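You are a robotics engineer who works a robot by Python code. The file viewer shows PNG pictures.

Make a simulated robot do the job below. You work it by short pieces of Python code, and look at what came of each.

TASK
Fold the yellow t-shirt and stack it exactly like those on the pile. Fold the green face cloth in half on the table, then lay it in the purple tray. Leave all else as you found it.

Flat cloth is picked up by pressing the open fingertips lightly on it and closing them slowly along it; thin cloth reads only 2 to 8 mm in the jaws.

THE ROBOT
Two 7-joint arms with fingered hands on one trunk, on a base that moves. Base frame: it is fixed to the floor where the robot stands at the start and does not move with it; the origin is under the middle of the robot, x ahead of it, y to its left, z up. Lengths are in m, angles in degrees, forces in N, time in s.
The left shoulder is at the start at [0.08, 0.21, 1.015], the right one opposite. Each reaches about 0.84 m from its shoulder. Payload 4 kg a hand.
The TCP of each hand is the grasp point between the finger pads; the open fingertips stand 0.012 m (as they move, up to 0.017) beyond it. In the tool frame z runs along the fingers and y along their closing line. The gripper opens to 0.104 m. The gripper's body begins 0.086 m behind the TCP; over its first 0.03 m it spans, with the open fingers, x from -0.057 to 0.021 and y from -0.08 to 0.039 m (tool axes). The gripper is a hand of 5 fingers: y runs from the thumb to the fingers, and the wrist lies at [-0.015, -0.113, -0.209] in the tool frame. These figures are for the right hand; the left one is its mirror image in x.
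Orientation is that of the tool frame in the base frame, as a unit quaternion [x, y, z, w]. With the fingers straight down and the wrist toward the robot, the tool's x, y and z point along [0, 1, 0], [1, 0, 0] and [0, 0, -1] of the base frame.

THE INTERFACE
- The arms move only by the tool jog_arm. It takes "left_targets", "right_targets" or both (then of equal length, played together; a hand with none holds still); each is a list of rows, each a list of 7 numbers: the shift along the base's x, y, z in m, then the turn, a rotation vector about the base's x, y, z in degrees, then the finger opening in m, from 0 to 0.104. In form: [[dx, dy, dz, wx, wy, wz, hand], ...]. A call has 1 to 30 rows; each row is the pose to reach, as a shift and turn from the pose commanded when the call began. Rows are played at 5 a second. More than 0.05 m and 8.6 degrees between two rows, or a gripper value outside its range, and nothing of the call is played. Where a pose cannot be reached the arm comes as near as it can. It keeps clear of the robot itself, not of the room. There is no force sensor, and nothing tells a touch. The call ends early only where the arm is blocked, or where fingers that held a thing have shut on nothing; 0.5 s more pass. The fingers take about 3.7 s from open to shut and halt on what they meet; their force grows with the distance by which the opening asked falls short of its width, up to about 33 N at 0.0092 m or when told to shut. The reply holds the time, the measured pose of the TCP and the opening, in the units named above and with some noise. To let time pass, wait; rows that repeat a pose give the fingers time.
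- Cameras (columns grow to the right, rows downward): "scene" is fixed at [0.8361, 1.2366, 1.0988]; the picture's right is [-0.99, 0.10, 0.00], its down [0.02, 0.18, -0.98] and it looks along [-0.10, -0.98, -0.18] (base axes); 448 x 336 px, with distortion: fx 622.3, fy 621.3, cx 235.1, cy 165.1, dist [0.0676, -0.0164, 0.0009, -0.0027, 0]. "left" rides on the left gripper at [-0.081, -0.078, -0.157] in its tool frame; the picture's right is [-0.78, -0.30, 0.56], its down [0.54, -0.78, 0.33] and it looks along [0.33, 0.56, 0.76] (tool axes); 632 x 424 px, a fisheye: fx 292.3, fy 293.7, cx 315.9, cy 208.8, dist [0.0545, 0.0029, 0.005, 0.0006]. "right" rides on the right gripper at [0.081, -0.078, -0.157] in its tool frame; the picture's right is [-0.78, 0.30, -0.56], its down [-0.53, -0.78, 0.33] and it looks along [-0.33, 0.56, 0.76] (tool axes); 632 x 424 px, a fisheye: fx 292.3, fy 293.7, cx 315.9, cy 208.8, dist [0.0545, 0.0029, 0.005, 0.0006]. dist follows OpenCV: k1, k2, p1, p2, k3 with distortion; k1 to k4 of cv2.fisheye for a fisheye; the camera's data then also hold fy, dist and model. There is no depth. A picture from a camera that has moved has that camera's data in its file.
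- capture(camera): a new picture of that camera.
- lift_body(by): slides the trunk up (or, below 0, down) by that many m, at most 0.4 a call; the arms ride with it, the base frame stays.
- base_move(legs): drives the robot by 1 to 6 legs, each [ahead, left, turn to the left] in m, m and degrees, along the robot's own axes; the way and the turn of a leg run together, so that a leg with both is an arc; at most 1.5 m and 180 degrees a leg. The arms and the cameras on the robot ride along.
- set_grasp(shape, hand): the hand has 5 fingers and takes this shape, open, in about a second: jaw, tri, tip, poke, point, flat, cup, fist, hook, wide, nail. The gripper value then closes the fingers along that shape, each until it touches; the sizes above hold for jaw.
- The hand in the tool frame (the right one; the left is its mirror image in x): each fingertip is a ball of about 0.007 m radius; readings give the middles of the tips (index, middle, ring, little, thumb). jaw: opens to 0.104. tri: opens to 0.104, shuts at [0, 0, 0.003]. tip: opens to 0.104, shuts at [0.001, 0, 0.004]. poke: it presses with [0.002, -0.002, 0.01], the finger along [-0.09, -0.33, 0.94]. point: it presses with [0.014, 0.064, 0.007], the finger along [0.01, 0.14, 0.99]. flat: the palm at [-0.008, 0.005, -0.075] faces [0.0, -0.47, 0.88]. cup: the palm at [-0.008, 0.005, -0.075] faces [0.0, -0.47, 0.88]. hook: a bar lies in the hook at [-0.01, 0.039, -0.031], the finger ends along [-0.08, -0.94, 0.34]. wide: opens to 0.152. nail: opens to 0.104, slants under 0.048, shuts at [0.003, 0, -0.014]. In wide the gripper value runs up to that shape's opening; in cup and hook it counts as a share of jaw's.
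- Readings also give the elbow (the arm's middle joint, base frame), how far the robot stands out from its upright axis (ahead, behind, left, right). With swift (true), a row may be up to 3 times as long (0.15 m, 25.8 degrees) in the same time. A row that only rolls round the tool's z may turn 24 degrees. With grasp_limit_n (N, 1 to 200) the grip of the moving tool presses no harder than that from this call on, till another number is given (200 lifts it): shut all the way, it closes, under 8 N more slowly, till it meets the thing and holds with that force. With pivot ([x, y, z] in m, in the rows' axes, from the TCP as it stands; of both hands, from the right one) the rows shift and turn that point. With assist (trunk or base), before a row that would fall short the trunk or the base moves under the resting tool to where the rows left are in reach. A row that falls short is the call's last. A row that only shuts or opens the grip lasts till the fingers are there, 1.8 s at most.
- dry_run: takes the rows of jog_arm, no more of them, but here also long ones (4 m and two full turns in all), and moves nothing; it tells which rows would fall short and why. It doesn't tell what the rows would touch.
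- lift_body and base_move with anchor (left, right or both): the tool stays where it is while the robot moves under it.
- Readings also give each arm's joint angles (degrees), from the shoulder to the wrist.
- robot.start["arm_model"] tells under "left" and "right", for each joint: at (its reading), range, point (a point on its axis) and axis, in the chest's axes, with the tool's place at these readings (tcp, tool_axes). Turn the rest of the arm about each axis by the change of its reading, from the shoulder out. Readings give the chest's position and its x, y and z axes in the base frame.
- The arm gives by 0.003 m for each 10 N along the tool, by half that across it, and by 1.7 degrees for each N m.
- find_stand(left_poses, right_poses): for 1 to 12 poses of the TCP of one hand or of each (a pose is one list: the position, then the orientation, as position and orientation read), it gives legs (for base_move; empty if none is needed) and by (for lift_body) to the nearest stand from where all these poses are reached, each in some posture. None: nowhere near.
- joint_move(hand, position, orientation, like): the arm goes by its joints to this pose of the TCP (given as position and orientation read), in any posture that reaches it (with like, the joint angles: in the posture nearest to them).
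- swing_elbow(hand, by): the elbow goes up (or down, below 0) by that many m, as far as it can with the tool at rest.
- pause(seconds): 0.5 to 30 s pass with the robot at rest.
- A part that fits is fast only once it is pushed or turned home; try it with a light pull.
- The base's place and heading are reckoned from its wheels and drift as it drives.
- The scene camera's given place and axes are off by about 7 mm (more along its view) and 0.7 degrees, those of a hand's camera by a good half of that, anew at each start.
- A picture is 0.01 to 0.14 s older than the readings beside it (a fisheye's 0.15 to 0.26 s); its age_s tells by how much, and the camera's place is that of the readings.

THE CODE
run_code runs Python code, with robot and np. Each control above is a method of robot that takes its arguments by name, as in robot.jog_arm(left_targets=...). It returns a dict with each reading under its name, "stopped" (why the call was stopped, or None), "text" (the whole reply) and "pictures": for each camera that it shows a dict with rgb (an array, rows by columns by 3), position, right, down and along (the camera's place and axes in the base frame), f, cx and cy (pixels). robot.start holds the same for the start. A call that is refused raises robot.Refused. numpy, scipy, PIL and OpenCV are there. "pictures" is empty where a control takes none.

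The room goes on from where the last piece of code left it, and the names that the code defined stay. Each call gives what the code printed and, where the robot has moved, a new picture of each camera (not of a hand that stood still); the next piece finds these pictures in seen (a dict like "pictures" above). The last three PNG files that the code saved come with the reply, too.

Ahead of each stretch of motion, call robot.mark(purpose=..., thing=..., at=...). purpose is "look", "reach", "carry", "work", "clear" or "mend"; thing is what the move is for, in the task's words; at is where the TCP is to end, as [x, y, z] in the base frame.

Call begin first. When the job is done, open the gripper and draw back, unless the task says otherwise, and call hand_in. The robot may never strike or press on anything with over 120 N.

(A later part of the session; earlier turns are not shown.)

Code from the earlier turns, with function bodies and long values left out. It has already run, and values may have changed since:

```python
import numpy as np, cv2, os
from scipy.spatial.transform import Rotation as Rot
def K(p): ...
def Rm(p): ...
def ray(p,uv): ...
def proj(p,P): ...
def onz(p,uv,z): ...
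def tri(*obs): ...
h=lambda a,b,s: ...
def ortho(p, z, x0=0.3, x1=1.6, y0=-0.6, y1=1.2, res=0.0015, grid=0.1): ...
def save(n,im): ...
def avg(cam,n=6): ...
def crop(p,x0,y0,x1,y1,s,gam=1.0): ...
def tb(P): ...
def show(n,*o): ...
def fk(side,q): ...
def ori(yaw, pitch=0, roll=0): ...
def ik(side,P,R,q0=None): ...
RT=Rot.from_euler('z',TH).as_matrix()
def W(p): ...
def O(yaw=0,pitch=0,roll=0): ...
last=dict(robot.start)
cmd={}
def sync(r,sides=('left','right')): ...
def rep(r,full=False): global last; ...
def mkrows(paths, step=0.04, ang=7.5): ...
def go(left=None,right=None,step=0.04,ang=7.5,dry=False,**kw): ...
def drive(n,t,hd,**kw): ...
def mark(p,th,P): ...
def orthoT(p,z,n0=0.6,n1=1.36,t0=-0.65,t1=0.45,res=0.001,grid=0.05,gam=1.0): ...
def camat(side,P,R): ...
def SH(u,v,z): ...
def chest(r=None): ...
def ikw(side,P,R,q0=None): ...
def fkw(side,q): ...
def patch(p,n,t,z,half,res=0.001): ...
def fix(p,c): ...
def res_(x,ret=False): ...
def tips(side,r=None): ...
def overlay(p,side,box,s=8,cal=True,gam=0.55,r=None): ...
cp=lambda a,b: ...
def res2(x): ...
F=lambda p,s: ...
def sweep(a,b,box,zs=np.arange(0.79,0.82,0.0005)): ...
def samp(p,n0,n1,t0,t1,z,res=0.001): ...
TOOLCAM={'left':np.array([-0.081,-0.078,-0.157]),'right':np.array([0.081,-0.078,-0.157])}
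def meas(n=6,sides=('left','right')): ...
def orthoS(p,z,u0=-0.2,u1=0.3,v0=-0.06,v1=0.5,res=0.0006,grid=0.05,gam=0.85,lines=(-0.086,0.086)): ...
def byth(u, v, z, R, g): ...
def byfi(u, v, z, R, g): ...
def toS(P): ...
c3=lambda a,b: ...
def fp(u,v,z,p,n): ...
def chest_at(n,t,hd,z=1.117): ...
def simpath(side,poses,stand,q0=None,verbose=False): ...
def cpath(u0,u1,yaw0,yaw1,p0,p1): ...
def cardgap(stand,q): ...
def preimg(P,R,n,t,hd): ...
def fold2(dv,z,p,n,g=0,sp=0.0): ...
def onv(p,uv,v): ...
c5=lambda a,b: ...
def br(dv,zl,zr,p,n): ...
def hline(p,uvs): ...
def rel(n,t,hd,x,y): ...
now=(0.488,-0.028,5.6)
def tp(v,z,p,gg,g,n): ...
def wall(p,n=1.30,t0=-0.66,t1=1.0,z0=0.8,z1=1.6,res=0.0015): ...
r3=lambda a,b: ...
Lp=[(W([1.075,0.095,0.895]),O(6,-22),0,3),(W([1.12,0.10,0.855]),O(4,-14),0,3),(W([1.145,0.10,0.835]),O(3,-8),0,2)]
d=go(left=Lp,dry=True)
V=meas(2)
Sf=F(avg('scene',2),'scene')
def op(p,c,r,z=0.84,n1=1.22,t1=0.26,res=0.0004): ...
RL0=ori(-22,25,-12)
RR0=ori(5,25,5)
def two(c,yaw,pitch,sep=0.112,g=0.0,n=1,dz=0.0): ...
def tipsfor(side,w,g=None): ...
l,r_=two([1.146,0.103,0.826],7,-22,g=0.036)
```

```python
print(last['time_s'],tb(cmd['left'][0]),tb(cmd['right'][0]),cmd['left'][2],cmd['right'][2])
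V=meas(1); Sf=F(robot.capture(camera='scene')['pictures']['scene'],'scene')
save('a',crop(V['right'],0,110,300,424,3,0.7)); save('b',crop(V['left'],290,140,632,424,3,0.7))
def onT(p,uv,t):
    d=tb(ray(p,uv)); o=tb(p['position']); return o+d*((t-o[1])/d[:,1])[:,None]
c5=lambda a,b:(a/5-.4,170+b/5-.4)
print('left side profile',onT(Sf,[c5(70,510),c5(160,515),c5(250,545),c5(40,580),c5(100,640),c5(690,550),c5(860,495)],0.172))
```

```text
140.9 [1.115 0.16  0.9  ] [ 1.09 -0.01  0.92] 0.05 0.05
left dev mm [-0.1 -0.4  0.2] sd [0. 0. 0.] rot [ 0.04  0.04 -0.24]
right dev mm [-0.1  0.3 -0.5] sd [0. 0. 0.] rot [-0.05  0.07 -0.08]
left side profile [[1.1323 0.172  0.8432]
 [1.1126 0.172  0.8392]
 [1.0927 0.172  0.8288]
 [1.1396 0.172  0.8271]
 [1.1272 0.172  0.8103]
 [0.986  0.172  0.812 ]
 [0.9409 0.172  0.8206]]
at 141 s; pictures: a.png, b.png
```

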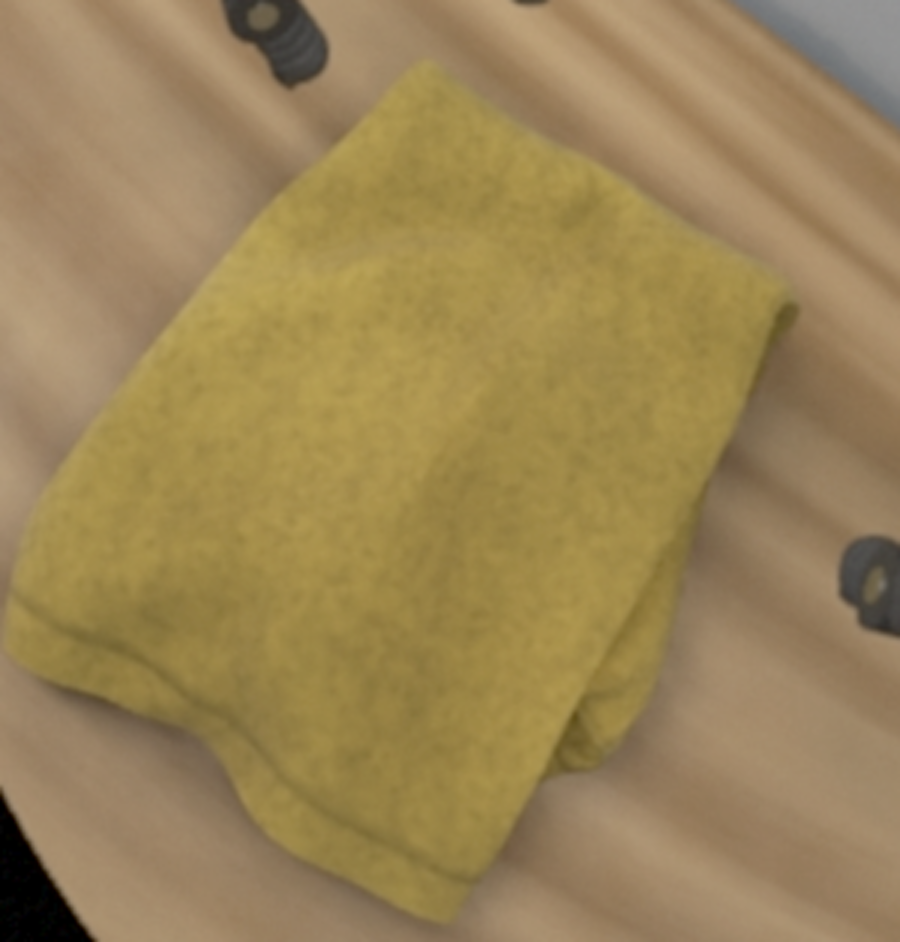

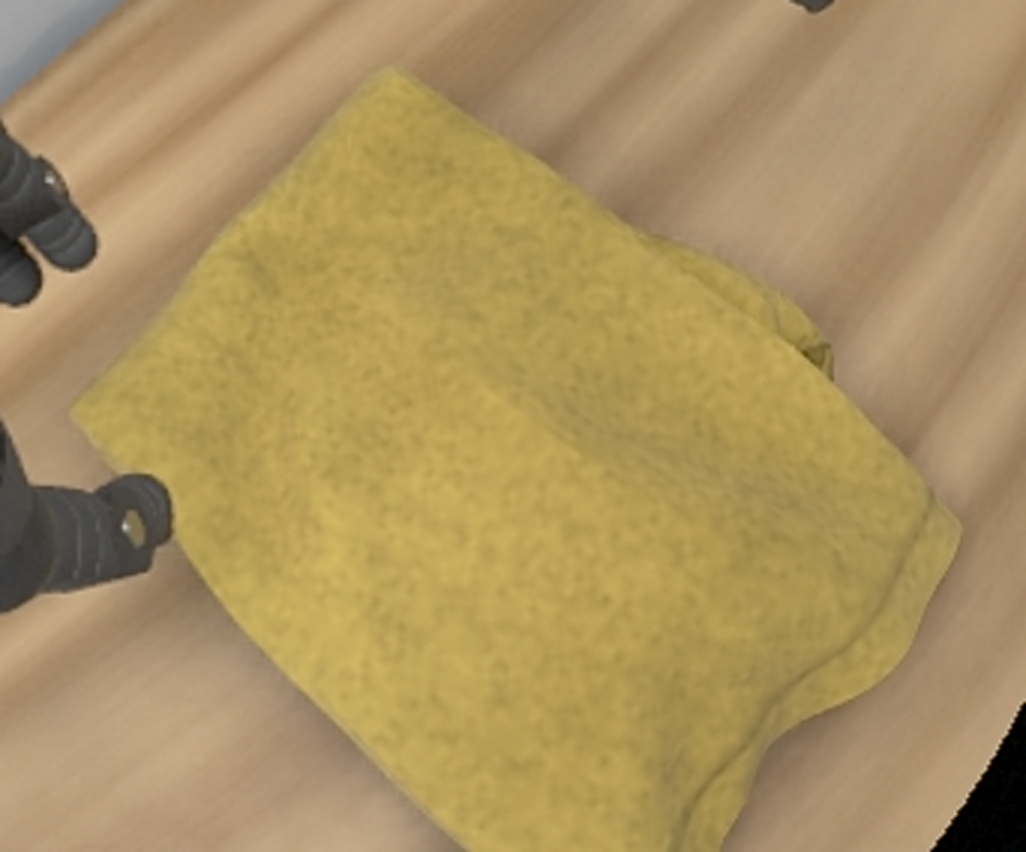

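```python
RL0=ori(-26,25,-12); RR0=ori(5,25,5)
C=np.array([1.140,0.103,0.8265])
ws=[two(C+[0.012,0,0.052],7,-14,sep=0.118,g=0.042,n=4,dz=0.003),two(C+[0.006,0,0.022],7,-20,sep=0.108,g=0.042,n=3,dz=0.003),two(C+[0,0,0.001],7,-20,sep=0.106,g=0.042,n=3,dz=0.003),two(C+[0,0,-0.004],7,-20,sep=0.106,g=0.0,n=10,dz=0.002),two(C+[0,0,-0.004],7,-20,sep=0.106,g=0.0,n=2,dz=0.002)]
print(tipsfor('left',ws[2][0]),tipsfor('right',ws[2][1]),tipsfor('left',ws[3][0],0.008)); l,r_=ws[3]; print('cameras',np.linalg.norm(l[0]+l[1]@TOOLCAM['left']-r_[0]-r_[1]@TOOLCAM['right']))
Lp=[w[0] for w in ws]; Rp=[w[1] for w in ws]
d=go(left=Lp,right=Rp,dry=True)
ok='every row is in reach' in d['text'] and tipsfor('left',ws[2][0])[:,2].min()>0.8075
print(ok)
if ok:
    mark('reach','yellow t-shirt',Lp[-1][0])
    try: go(left=Lp,right=Rp,grasp_limit_n=14)
    except RuntimeError: pass
    print(last['left_fingertips'],last['right_fingertips'])
    V=meas(1); save('a',crop(V['left'],220,130,520,400,3.5,0.6)); save('b',crop(V['right'],110,130,410,400,3.5,0.6))
```

```text
[[1.1577 0.1429 0.8211]
 [1.1586 0.158  0.8135]
 [1.1617 0.1737 0.8093]
 [1.1688 0.1915 0.812 ]
 [1.1055 0.1604 0.837 ]] [[1.1702 0.061  0.8149]
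 [1.1723 0.0442 0.8128]
 [1.1766 0.0283 0.8142]
 [1.1845 0.013  0.8229]
 [1.1185 0.0461 0.8347]] [[1.142  0.1464 0.8204]
 [1.1428 0.1615 0.8128]
 [1.146  0.1772 0.8086]
 [1.153  0.195  0.8113]
 [1.1213 0.1569 0.8257]]
cameras 0.057479186228077246
22 rows: every row is in reach
left fingertips at the last pose, as now bent (base frame): [[1.071, 0.471, 0.814], [1.068, 0.486, 0.806], [1.066, 0.502, 0.802], [1.067, 0.522, 0.804], [1.009, 0.473, 0.832]]
right fingertips at the last pose, as now bent (base frame): [[1.106, 0.398, 0.808], [1.113, 0.383, 0.806], [1.121, 0.368, 0.808], [1.133, 0.355, 0.817], [1.054, 0.366, 0.831]]
True
t 147.8 stopped None
  left [1.1341 0.155  0.824 ] cmd [1.1335 0.1556 0.8245] w 0.0072 elbow [0.8065 0.3185 1.048 ] [16.6, 77.3, -75.5, 28.1, 98.3, -68.4, -0.8]
  right [1.1467 0.0519 0.8238] cmd [1.1465 0.0504 0.8225] w 0.0072 elbow [ 0.8829 -0.1861  1.077 ] [-6.1, 82.5, -83.2, 23.7, 78.3, -67.8, 30.3]
[[-0.0053, 0.0117, 0.0046], [0.0115, 0.0116, 0.0038], [0.0279, 0.0056, 0.0006], [0.0435, 0.0065, -0.0113], [-0.0018, -0.0063, 0.0005]] [[0.0063, 0.0102, 0.0039], [-0.0108, 0.0103, 0.0046], [-0.027, 0.0042, 0.0012], [-0.0426, 0.0068, -0.0114], [0.0008, -0.0088, 0.0019]]
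left dev mm [ 0.5 -0.8 -0.4] sd [0. 0. 0.] rot [-0.04 -0.13 -0.15]
right dev mm [0.5 1.4 1.4] sd [0. 0. 0.] rot [-0.28  0.05 -0.04]
at 148 s; pictures: scene, right, left, a.png, b.png
```

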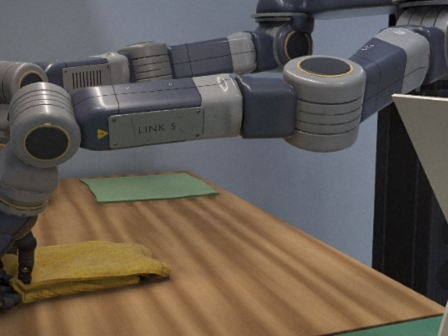

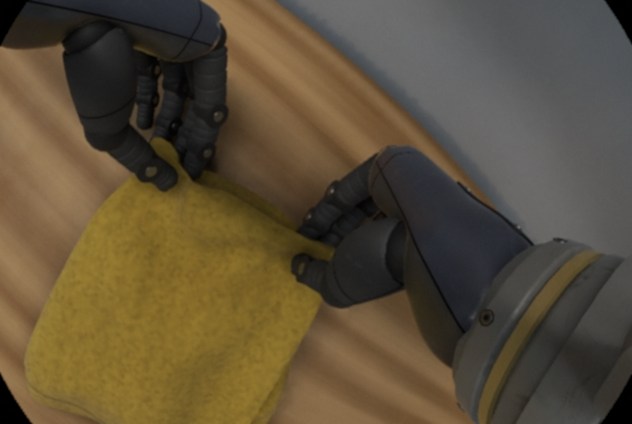

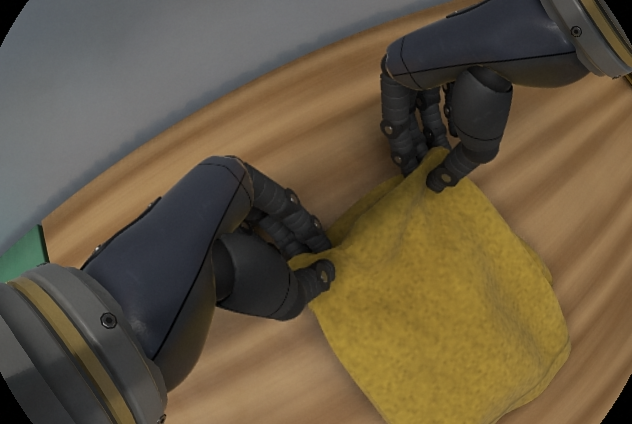

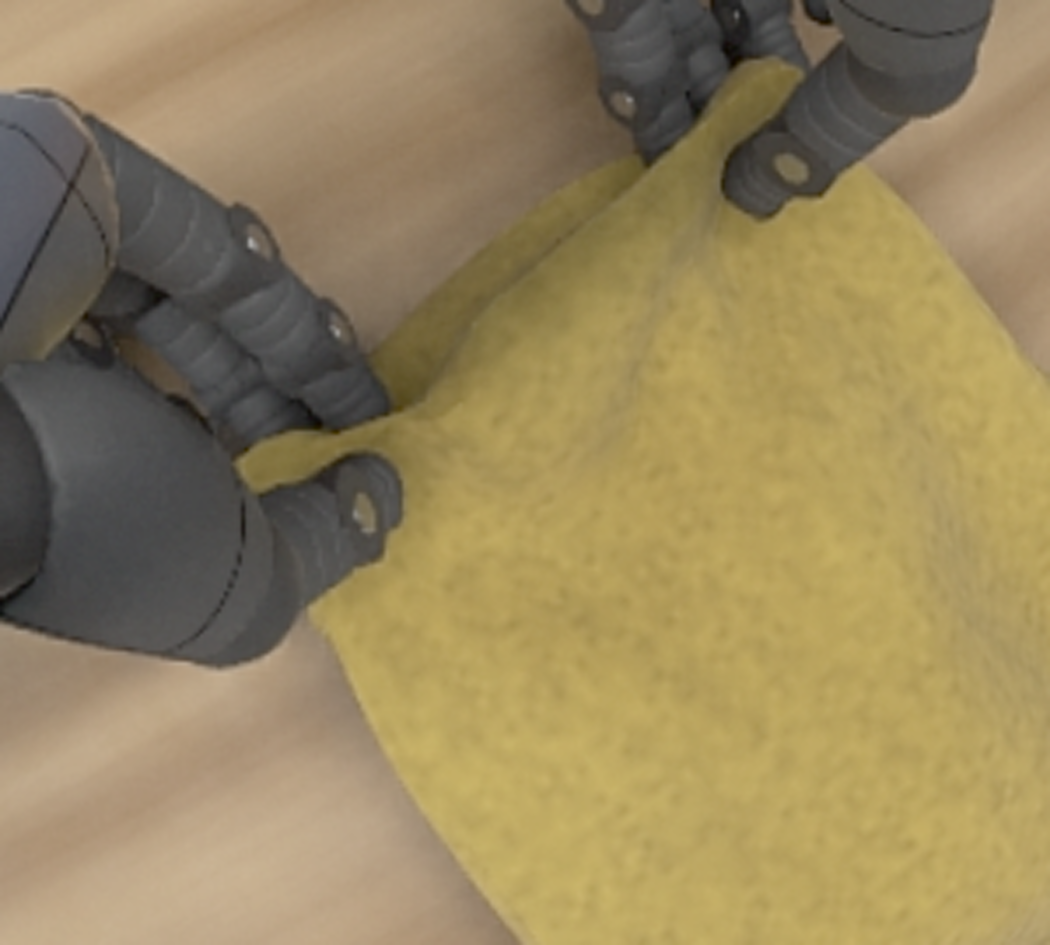

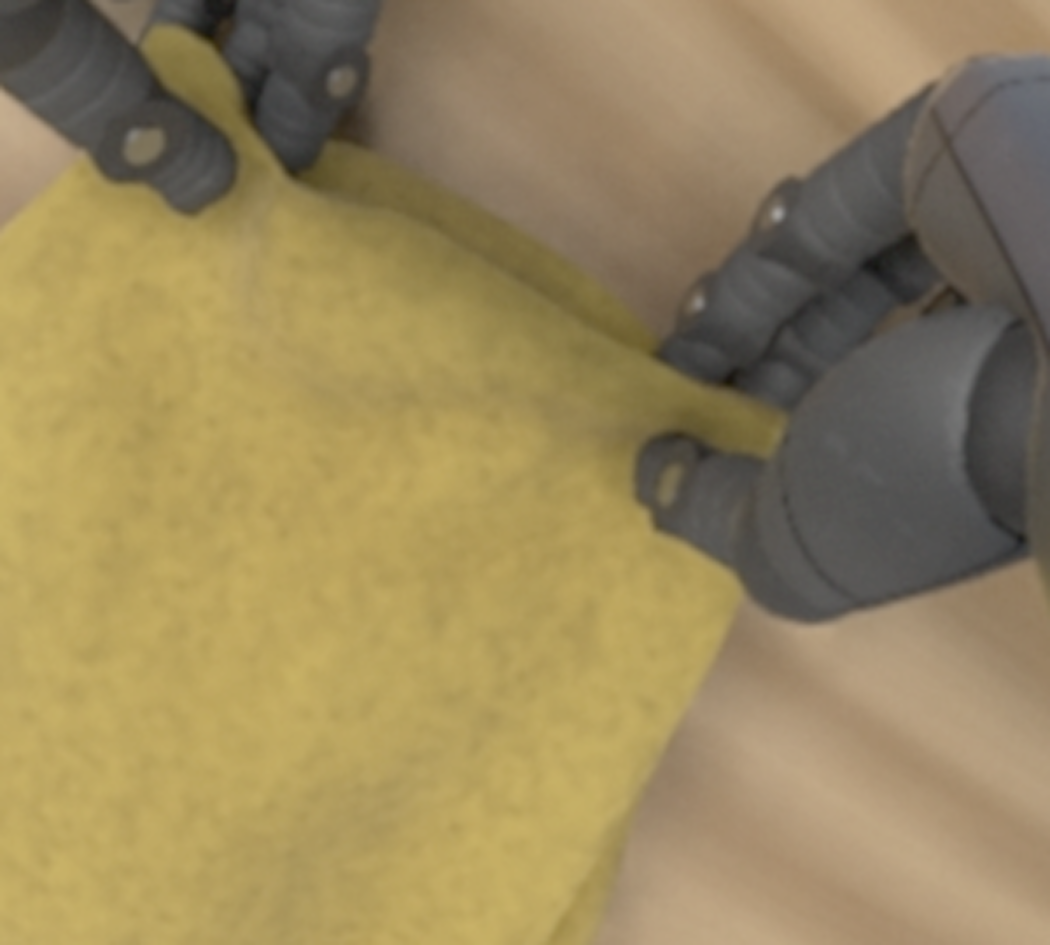

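```python
ws=[two([1.128,0.101,0.855],7,-16,sep=0.110,n=2,dz=0.001),two([1.085,0.096,0.93],7,-4,sep=0.116,n=4),two([1.03,0.09,1.0],8,8,sep=0.118,n=4),two([0.99,0.085,1.06],10,16,sep=0.118,n=3),two([0.985,0.085,1.10],12,20,sep=0.118,n=2)]
Lp=[w[0] for w in ws]; Rp=[w[1] for w in ws]
o=simpath('left',[(w[0],w[1]) for w in Lp],now,verbose=True); print([round(cardgap(now,x[1]),3) for x in o]); _=simpath('right',[(w[0],w[1]) for w in Rp],now,verbose=True)
d=go(left=Lp,right=Rp,dry=True)
if 'every row is in reach' in d['text']:
    mark('carry','yellow t-shirt',W([1.05,-0.4245,0.89])); go(left=Lp,right=Rp); print(last['stands out'])
    save('c',crop(robot.capture(camera='scene')['pictures']['scene'],0,0,240,260,4,0.7))
```

```text
left 0.0 [ 24.  78. -76.  42.  96. -67.   6.] elbow [0.79 0.35 1.05] wrist [1.08 0.27 1.06]
left 0.0 [ 40.  80. -76.  73.  88. -62.  20.] elbow [0.74 0.41 1.06] wrist [1.   0.27 1.12]
left 0.0 [ 52.  83. -72.  98.  79. -60.  33.] elbow [0.69 0.45 1.08] wrist [0.9  0.26 1.17]
left 0.0 [ 57.  88. -65. 111.  76. -63.  43.] elbow [0.66 0.46 1.1 ] wrist [0.83 0.24 1.22]
left 0.0 [ 58.  92. -60. 113.  75. -65.  48.] elbow [0.66 0.46 1.12] wrist [0.81 0.23 1.25]
[np.float64(0.143), np.float64(0.114), np.float64(0.135), np.float64(0.167), np.float64(0.182)]
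right 0.0 [  0.  84. -85.  38.  75. -68.  38.] elbow [ 0.89 -0.22  1.09] wrist [ 1.09 -0.    1.08]
right 0.0 [ 13.  90. -85.  70.  65. -71.  58.] elbow [ 0.88 -0.29  1.12] wrist [ 1.   -0.02  1.14]
right 0.0 [ 20.  96. -81.  93.  57. -77.  72.] elbow [ 0.87 -0.33  1.15] wrist [ 0.91 -0.03  1.19]
right 0.0 [ 24. 102. -75. 104.  56. -82.  76.] elbow [ 0.86 -0.34  1.17] wrist [ 0.85 -0.04  1.23]
right 0.0 [ 25. 105. -71. 104.  57. -82.  74.] elbow [ 0.85 -0.34  1.19] wrist [ 0.84 -0.05  1.26]
15 rows: every row is in reach
left fingertips at the last pose, as now bent (base frame): [[0.903, 0.412, 1.101], [0.901, 0.429, 1.097], [0.895, 0.445, 1.094], [0.89, 0.463, 1.103], [0.885, 0.414, 1.097]]
right fingertips at the last pose, as now bent (base frame): [[0.952, 0.325, 1.1], [0.962, 0.312, 1.099], [0.966, 0.295, 1.098], [0.973, 0.279, 1.11], [0.94, 0.312, 1.095]]
t 151.3 stopped None
  left [0.9723 0.1421 1.1   ] cmd [0.9727 0.1427 1.1   ] w 0.0063 elbow [0.6522 0.4685 1.143 ] [59.6, 96.6, -62.7, 113.2, 77.9, -61.0, 49.4]
  right [0.9962 0.0287 1.1002] cmd [0.9973 0.0273 1.1   ] w 0.0049 elbow [ 0.8511 -0.3468  1.205 ] [26.3, 108.2, -72.1, 105.3, 59.3, -80.1, 75.6]
[0.56, 0.27, 0.55, 0.42]
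at 152 s; pictures: scene, right, left, c.png
```

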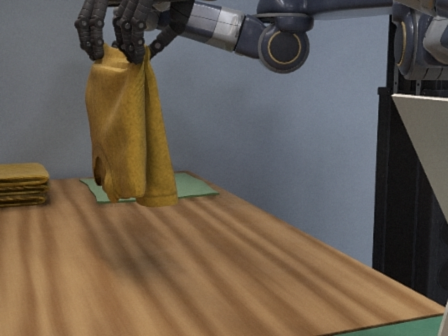

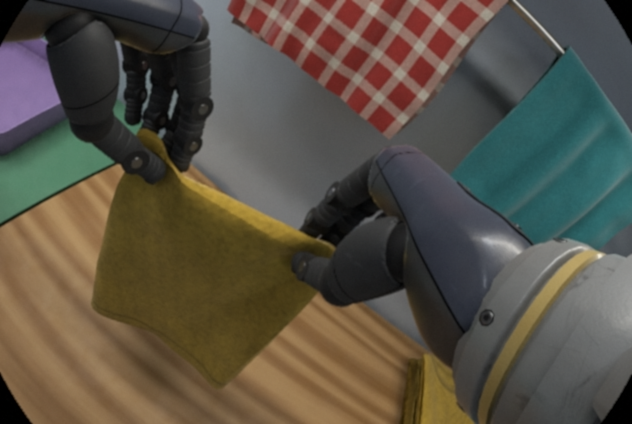

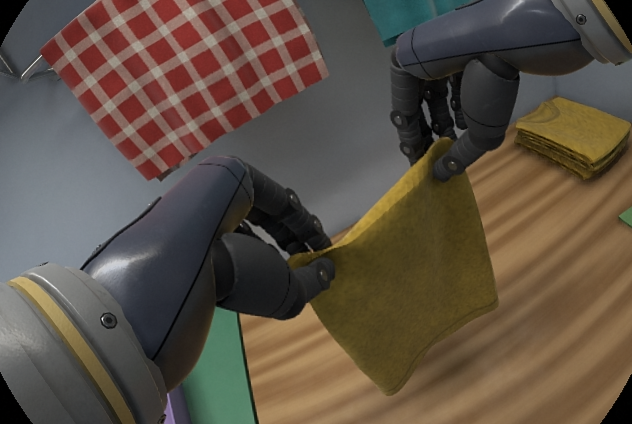

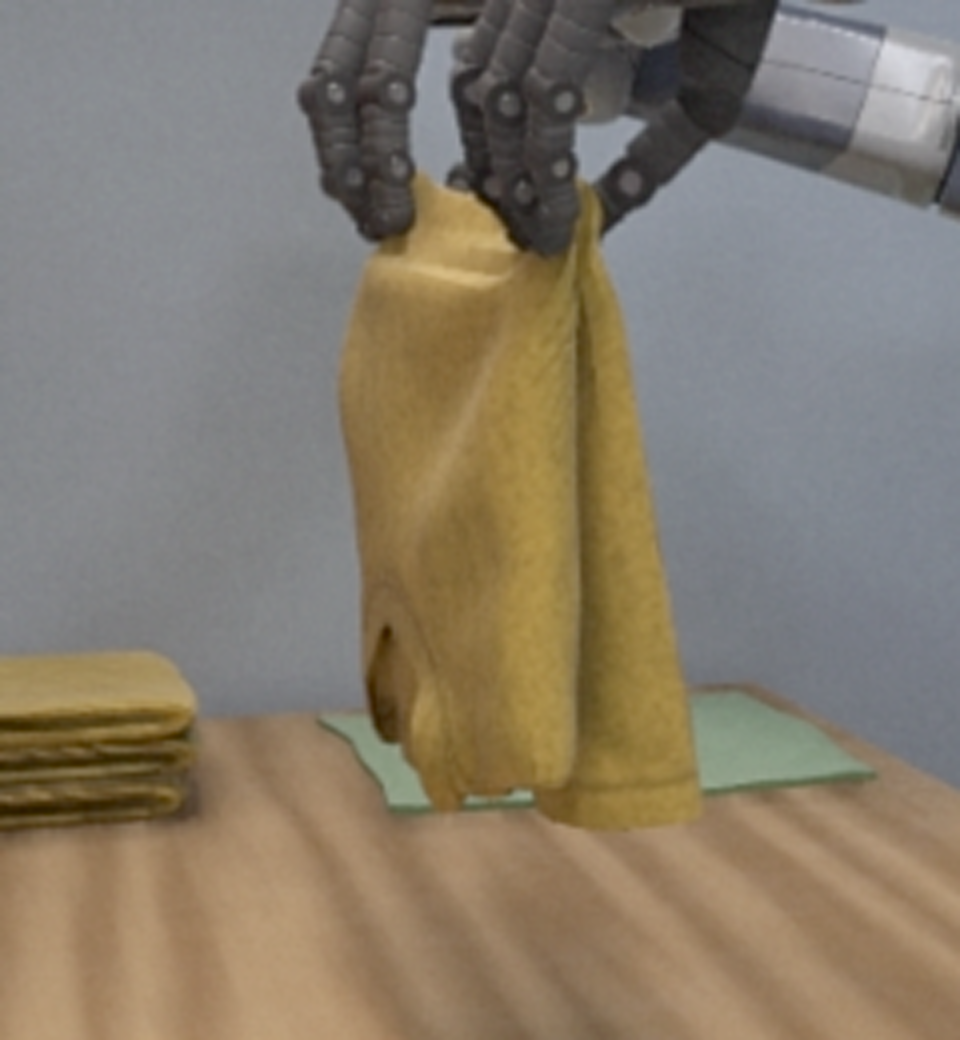

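```python
for nm,a,b in [('hem L',(390,396),(93,305)),('hem R',(497,303),(222,385))]: show(nm,(F(seen['left'],'left'),a),(F(seen['right'],'right'),b))
ws=[two([1.015,0.01,1.105],15,24,sep=0.116,n=5)]
go(left=[w[0] for w in ws],right=[w[1] for w in ws])
st=(0.58,0.0,-17); q=np.array(last['left_joint angles']); gap=min(cardgap(tuple(np.array(now)+a*(np.array(st)-now)),q) for a in np.linspace(0,1,11)); print('card gap',gap)
c,A=chest_at(*st); print('right elbow then',tb(c+A@fk('right',last['right_joint angles'])[2][3]))
if gap>0.125:
    r=drive(*st)
    V={s:F(robot.capture(camera=s)['pictures'][s],s) for s in ('left','right')}
    save('a',orthoT(V['left'],0.861,0.96,1.32,-0.62,-0.26,0.0004)); save('b',orthoT(V['right'],0.861,0.96,1.32,-0.62,-0.26,0.0004))
```

```text
hem L [0.846  0.4217 0.9031] [0.0008, 0.0008] table frame [0.9318 0.1592 0.9031]
hem R [0.9176 0.2753 0.8969] [0.0013, 0.0013] table frame [ 0.958  -0.0016  0.8969]
t 154.7 stopped None
  left [1.0001 0.0651 1.1049] cmd [1.    0.066 1.105] w 0.0063 elbow [0.7308 0.4208 1.161 ] [41.7, 99.9, -66.9, 110.9, 60.7, -66.9, 67.2]
  right [ 1.03   -0.0456  1.1051] cmd [ 1.03  -0.046  1.105] w 0.0049 elbow [ 0.8117 -0.4216  1.173 ] [43.1, 102.1, -68.0, 109.0, 59.7, -69.4, 62.6]
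card gap 0.1398690952666547
right elbow then [ 0.7234 -0.4901  1.1725]
t 158.0 stopped None
  left [ 1.0926 -0.1103  1.1039] cmd [ 1.0926 -0.1103  1.1039] w 0.0063 elbow [0.9795 0.3206 1.161 ] [41.7, 99.7, -67.0, 110.8, 60.6, -66.7, 67.2]
  right [ 1.0769 -0.2248  1.1042] cmd [ 1.0769 -0.2248  1.1042] w 0.0049 elbow [ 0.7434 -0.4856  1.141 ] [40.7, 96.1, -64.0, 109.3, 55.9, -74.4, 59.0]
base [0.5753 0.0018 0.    ] -16.7 [0.58, 0.27, 0.49, 0.49]
at 159 s; pictures: scene, right, left, a.png, b.png
```

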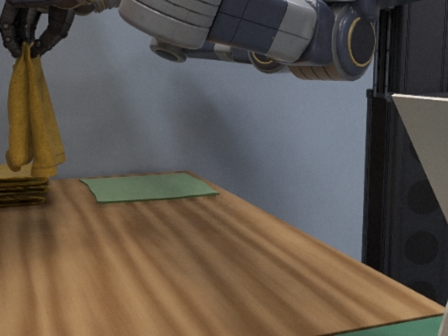

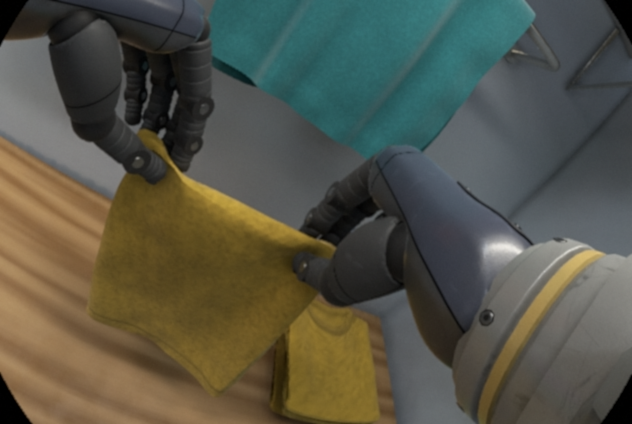

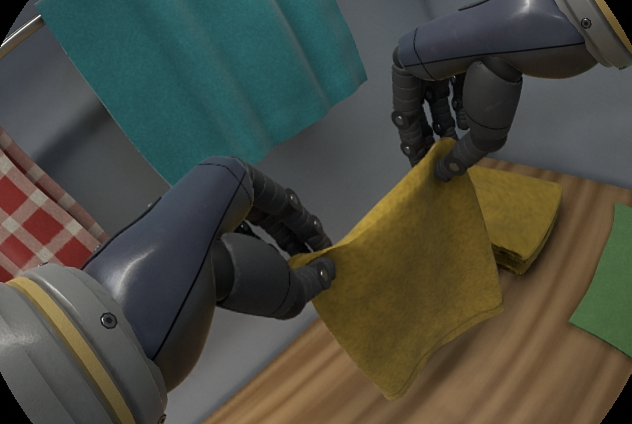

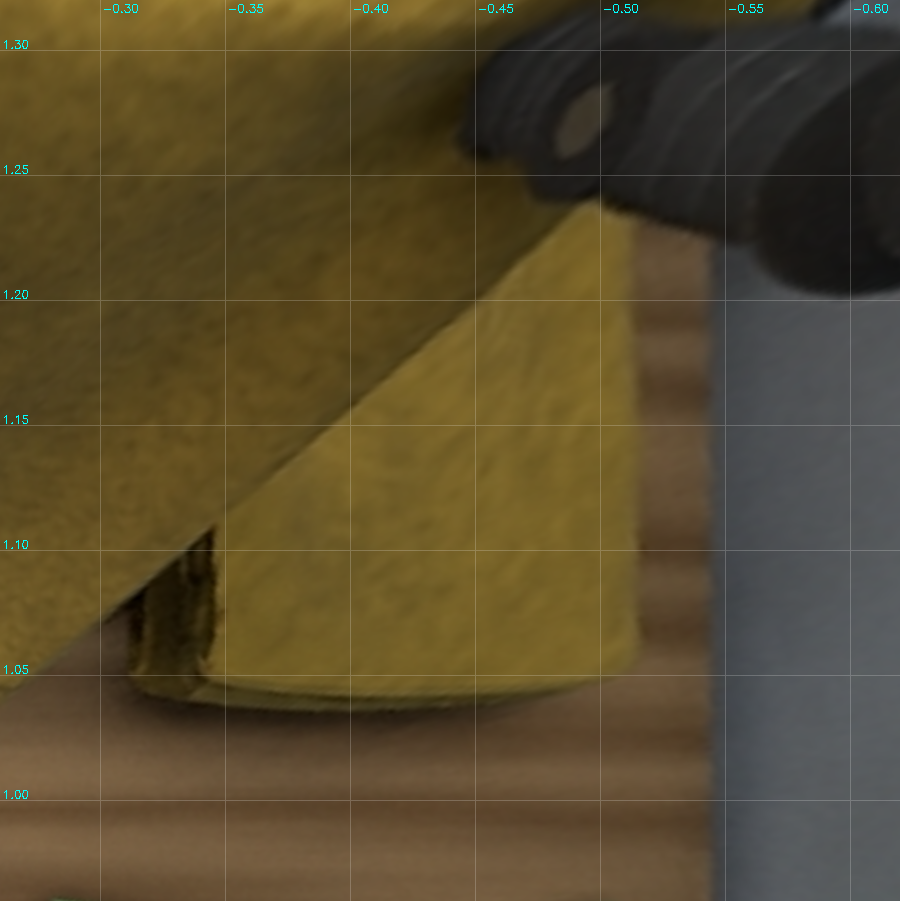

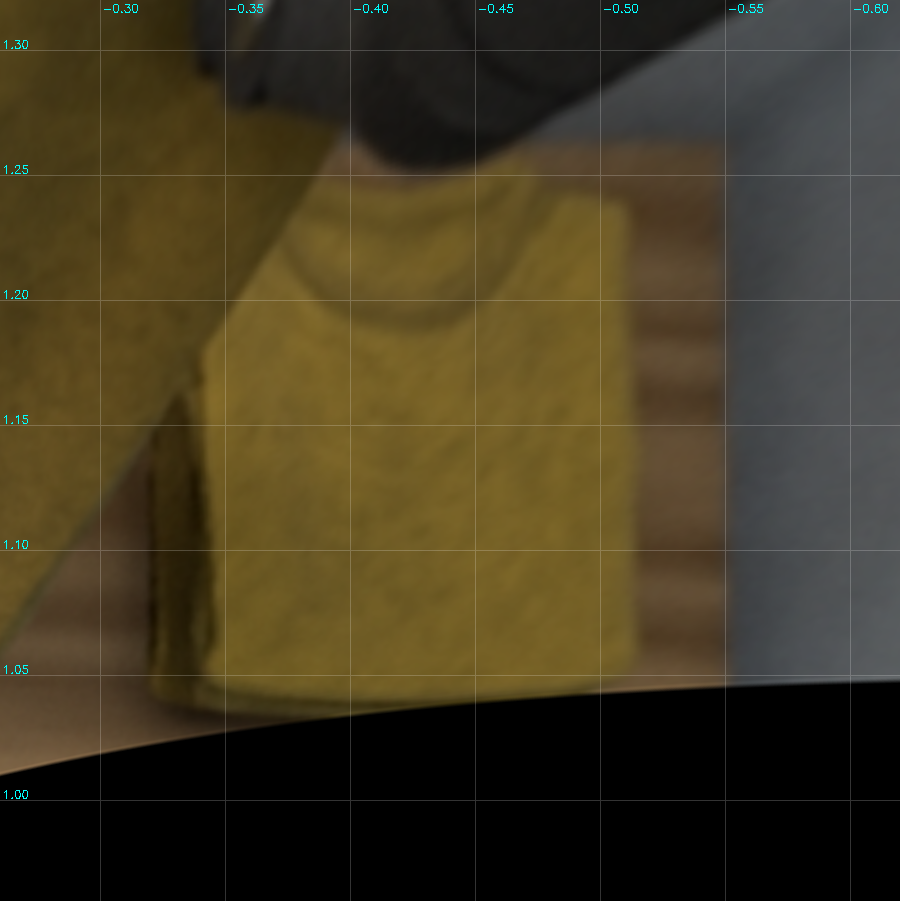

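```python
st=(0.5753,0.0018,-16.7); TP=-0.4285
ws=[two([1.11,-0.30,1.10],-3,38,sep=0.116,n=4),two([1.16,TP,1.085],1,58,sep=0.116,n=5)]
fut=[two([1.25,TP,1.06],1,60),two([1.13,TP,1.0],1,52),two([1.062,TP,0.888],1,42)]
_=simpath('left',[(w[0][0],w[0][1]) for w in ws+fut],st,verbose=True); _=simpath('right',[(w[1][0],w[1][1]) for w in ws+fut],st,verbose=True)
Lp=[w[0] for w in ws]; Rp=[w[1] for w in ws]
d=go(left=Lp,right=Rp,dry=True)
if 'every row is in reach' in d['text']:
    go(left=Lp,right=Rp); print(last['stands out'])
```

```text
left 0.0 [ 13.  99. -81.  94.  30. -70.  81.] elbow [1.01 0.18 1.16] wrist [ 0.94 -0.11  1.2 ]
left 0.0 [-13.  93. -96.  62.   2. -64.  91.] elbow [0.98 0.05 1.14] wrist [ 0.96 -0.25  1.12]
left 0.0 [-15.  89. -98.  41.  -4. -46.  97.] elbow [0.98 0.04 1.12] wrist [ 1.04 -0.25  1.08]
left 0.0 [-14.  86. -98.  64.   0. -67.  97.] elbow [0.98 0.04 1.1 ] wrist [ 0.93 -0.25  1.05]
left 0.0 [-19.  75. -99.  65.  -1. -73. 106.] elbow [0.96 0.03 1.04] wrist [ 0.87 -0.25  0.97]
right 0.0 [ 58.  82. -66. 100.  59. -44.  28.] elbow [ 0.65 -0.51  1.06] wrist [ 0.89 -0.39  1.19]
right 0.0 [ 49.  59. -41.  72.  94. -35. -46.] elbow [ 0.68 -0.45  0.95] wrist [ 0.93 -0.53  1.1 ]
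right 0.0 [ 31.  63. -30.  49. 105. -33. -70.] elbow [ 0.76 -0.42  0.97] wrist [ 1.02 -0.53  1.07]
right 0.0 [ 51.  47. -39.  77.  88. -41. -49.] elbow [ 0.66 -0.42  0.9 ] wrist [ 0.9  -0.53  1.04]
right 0.0 [ 62.  34. -43.  82.  83. -50. -53.] elbow [ 0.61 -0.38  0.86] wrist [ 0.84 -0.53  0.97]
9 rows: every row is in reach
left fingertips at the last pose, as now bent (base frame): [[1.224, -0.028, 1.092], [1.227, -0.011, 1.093], [1.224, 0.007, 1.091], [1.217, 0.022, 1.1], [1.213, -0.022, 1.081]]
right fingertips at the last pose, as now bent (base frame): [[1.258, -0.121, 1.092], [1.265, -0.136, 1.092], [1.265, -0.154, 1.087], [1.263, -0.172, 1.096], [1.249, -0.129, 1.078]]
t 163.4 stopped None
  left [ 1.1594 -0.3705  1.0843] cmd [ 1.159  -0.3705  1.085 ] w 0.0063 elbow [0.9885 0.0494 1.144 ] [-12.7, 94.5, -97.5, 64.3, 3.4, -65.8, 92.7]
  right [ 1.1602 -0.4863  1.085 ] cmd [ 1.161  -0.4865  1.085 ] w 0.0051 elbow [ 0.6559 -0.4811  0.974 ] [57.0, 63.7, -55.2, 75.9, 105.5, -27.4, -45.9]
[0.72, 0.27, 0.29, 0.51]
at 164 s; pictures: scene, right, left
```

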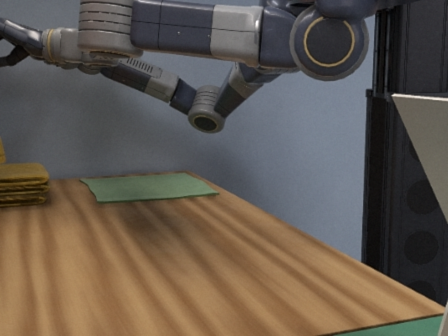

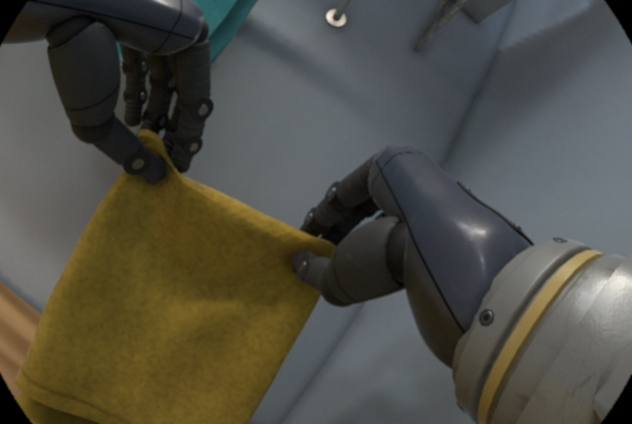

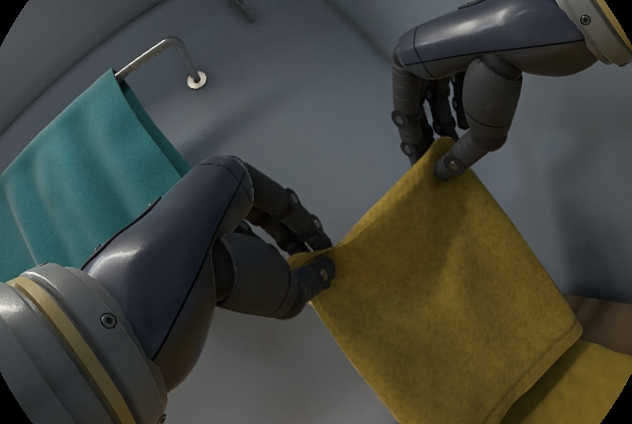

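```python
V={s:F(seen[s],s) for s in ('left','right','scene')}
show('hem L',(V['scene'],(4.5,162)),(V['right'],(17,385)))
d_=ray(V['left'],(582,335))[0]; o_=V['left']['position']
for k in (0.28,0.30,0.32,0.34): P=o_+k*d_; print(k,tb(P),np.linalg.norm(P-cmd['right'][0]).round(3))
print('towel',tri((V['left'],(113,69)),(V['right'],(257,0)))[0]@RT)
r=robot.swing_elbow(hand='right',by=0.13); rep(r); print(r['stands out'])
```

```text
hem L [ 1.1732 -0.0113  0.892 ] [0.0059, 0.0059] table frame [ 1.1198 -0.3499  0.892 ]
0.28 [ 1.1169 -0.491   0.9089] 0.182
0.3 [ 1.1275 -0.5     0.8946] 0.194
0.32 [ 1.1382 -0.509   0.8802] 0.207
0.34 [ 1.1489 -0.518   0.8659] 0.222
towel [ 1.0597 -0.3722  1.1758]
t 167.0 stopped None
  left [ 1.1593 -0.3707  1.0842] cmd [ 1.159  -0.3705  1.085 ] w 0.0063 elbow [0.9885 0.0494 1.144 ] [-12.7, 94.4, -97.5, 64.2, 3.4, -65.8, 92.8]
  right [ 1.1603 -0.4866  1.0853] cmd [ 1.161  -0.4865  1.085 ] w 0.0051 elbow [ 0.6275 -0.5164  1.058 ] [63.8, 79.2, -79.2, 75.9, 157.0, -14.2, -77.4]
[0.72, 0.27, 0.28, 0.55]
at 167 s; pictures: scene
```

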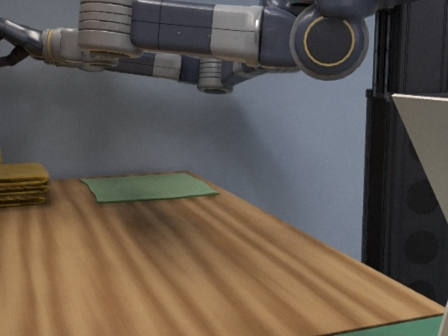

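```python
ws=[two([1.21,TP,1.074],1,64,sep=0.116,n=3),two([1.265,TP,1.067],1,66,sep=0.116,n=4),two([1.262,TP,1.050],1,66,sep=0.116,n=2),two([1.225,TP,1.040],1,62,sep=0.116,n=4),two([1.18,TP,1.018],1,56,sep=0.116,n=4)]
fut=[two([1.13,TP,0.985],1,50,sep=0.116,n=3),two([1.09,TP,0.935],1,44,sep=0.116,n=3),two([1.062,TP,0.888],1,38,sep=0.116,n=3)]
d=go(left=[w[0] for w in ws+fut],right=[w[1] for w in ws+fut],dry=True)
_=simpath('right',[(w[1][0],w[1][1]) for w in ws+fut],st,verbose=True)
if 'every row is in reach' in d['text']:
    go(left=[w[0] for w in ws],right=[w[1] for w in ws]); print(last['stands out'])
```

```text
26 rows: every row is in reach
left fingertips at the last pose, as now bent (base frame): [[1.132, -0.055, 0.892], [1.135, -0.039, 0.891], [1.131, -0.021, 0.888], [1.127, -0.005, 0.897], [1.118, -0.051, 0.885]]
right fingertips at the last pose, as now bent (base frame): [[1.166, -0.149, 0.892], [1.173, -0.163, 0.891], [1.172, -0.182, 0.888], [1.172, -0.199, 0.899], [1.154, -0.158, 0.883]]
right 0.0 [ 49.  70. -66.  60. 157. -20. -92.] elbow [ 0.69 -0.49  1.01] wrist [ 0.98 -0.53  1.06]
right 0.0 [  36.   71.  -57.   42.  160.  -27. -103.] elbow [ 0.75 -0.46  1.01] wrist [ 1.03 -0.53  1.05]
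right 0.0 [  36.   69.  -56.   42.  160.  -28. -105.] elbow [ 0.74 -0.45  1.  ] wrist [ 1.03 -0.53  1.03]
right 0.0 [ 46.  69. -66.  54. 159. -22. -96.] elbow [ 0.7  -0.48  1.  ] wrist [ 0.99 -0.53  1.04]
right 0.0 [ 57.  72. -78.  66. 159. -18. -88.] elbow [ 0.65 -0.5   1.02] wrist [ 0.95 -0.53  1.04]
right 0.0 [ 67.  74. -88.  76. 159. -16. -83.] elbow [ 0.6  -0.51  1.04] wrist [ 0.9  -0.53  1.03]
right 0.0 [ 73.  75. -95.  80. 158. -16. -82.] elbow [ 0.57 -0.51  1.04] wrist [ 0.87 -0.53  1.01]
right 0.0 [  76.   75. -102.   82.  157.  -16.  -81.] elbow [ 0.56 -0.51  1.04] wrist [ 0.85 -0.53  0.98]
t 172.2 stopped None
  left [ 1.1779 -0.3702  1.0187] cmd [ 1.179  -0.3705  1.018 ] w 0.0063 elbow [0.9888 0.0472 1.113 ] [-13.0, 88.3, -100.9, 59.8, -1.2, -62.4, 99.0]
  right [ 1.1803 -0.4862  1.018 ] cmd [ 1.181  -0.4865  1.018 ] w 0.0051 elbow [ 0.6559 -0.4811  0.974 ] [56.5, 63.0, -65.2, 69.7, 125.3, -21.9, -65.6]
[0.74, 0.27, 0.29, 0.51]
at 172 s; pictures: scene, right, left
```

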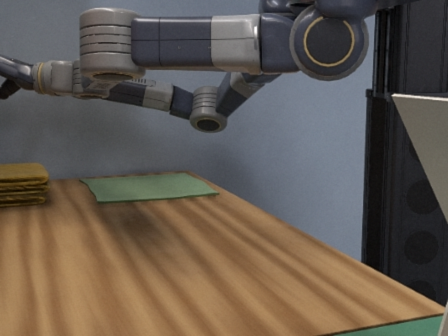

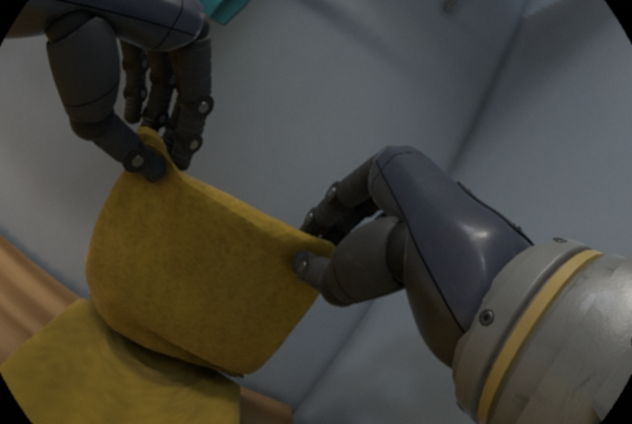

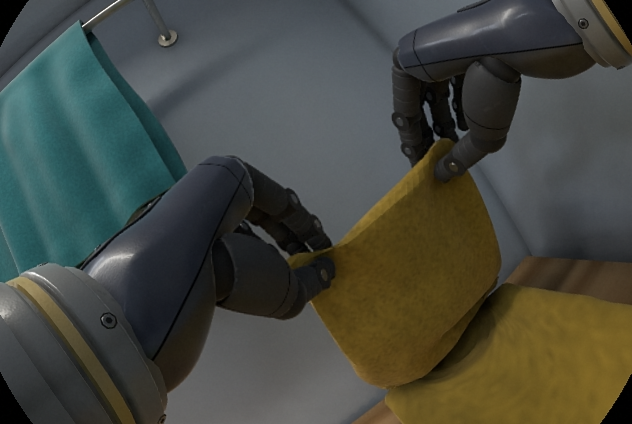

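```python
ws=[two([1.135,TP,0.985],1,48,sep=0.116,n=3),two([1.095,TP,0.942],1,40,sep=0.116,n=4),two([1.070,TP,0.902],1,35,sep=0.116,n=4)]
go(left=[w[0] for w in ws],right=[w[1] for w in ws]); print(last['stands out'])
V={s:F(robot.capture(camera=s)['pictures'][s],s) for s in ('left','right','scene')}
save('a',crop(V['left'],220,100,632,424,2.5,0.6)); save('b',crop(V['right'],0,100,412,424,2.5,0.6)); save('c',crop(V['scene'],0,110,120,220,8,0.6))
```

```text
t 175.1 stopped None
  left [ 1.0677 -0.3695  0.9022] cmd [ 1.069  -0.3705  0.902 ] w 0.0042 elbow [0.9774 0.0371 1.062 ] [-15.8, 78.6, -96.8, 69.3, 8.1, -71.6, 102.8]
  right [ 1.0699 -0.4853  0.9025] cmd [ 1.071  -0.4865  0.902 ] w 0.0049 elbow [ 0.5595 -0.5063  1.023 ] [77.1, 71.3, -92.2, 84.7, 118.4, -21.0, -45.7]
[0.64, 0.27, 0.29, 0.56]
at 175 s; pictures: scene, right, left, a.png, b.png, c.png
```

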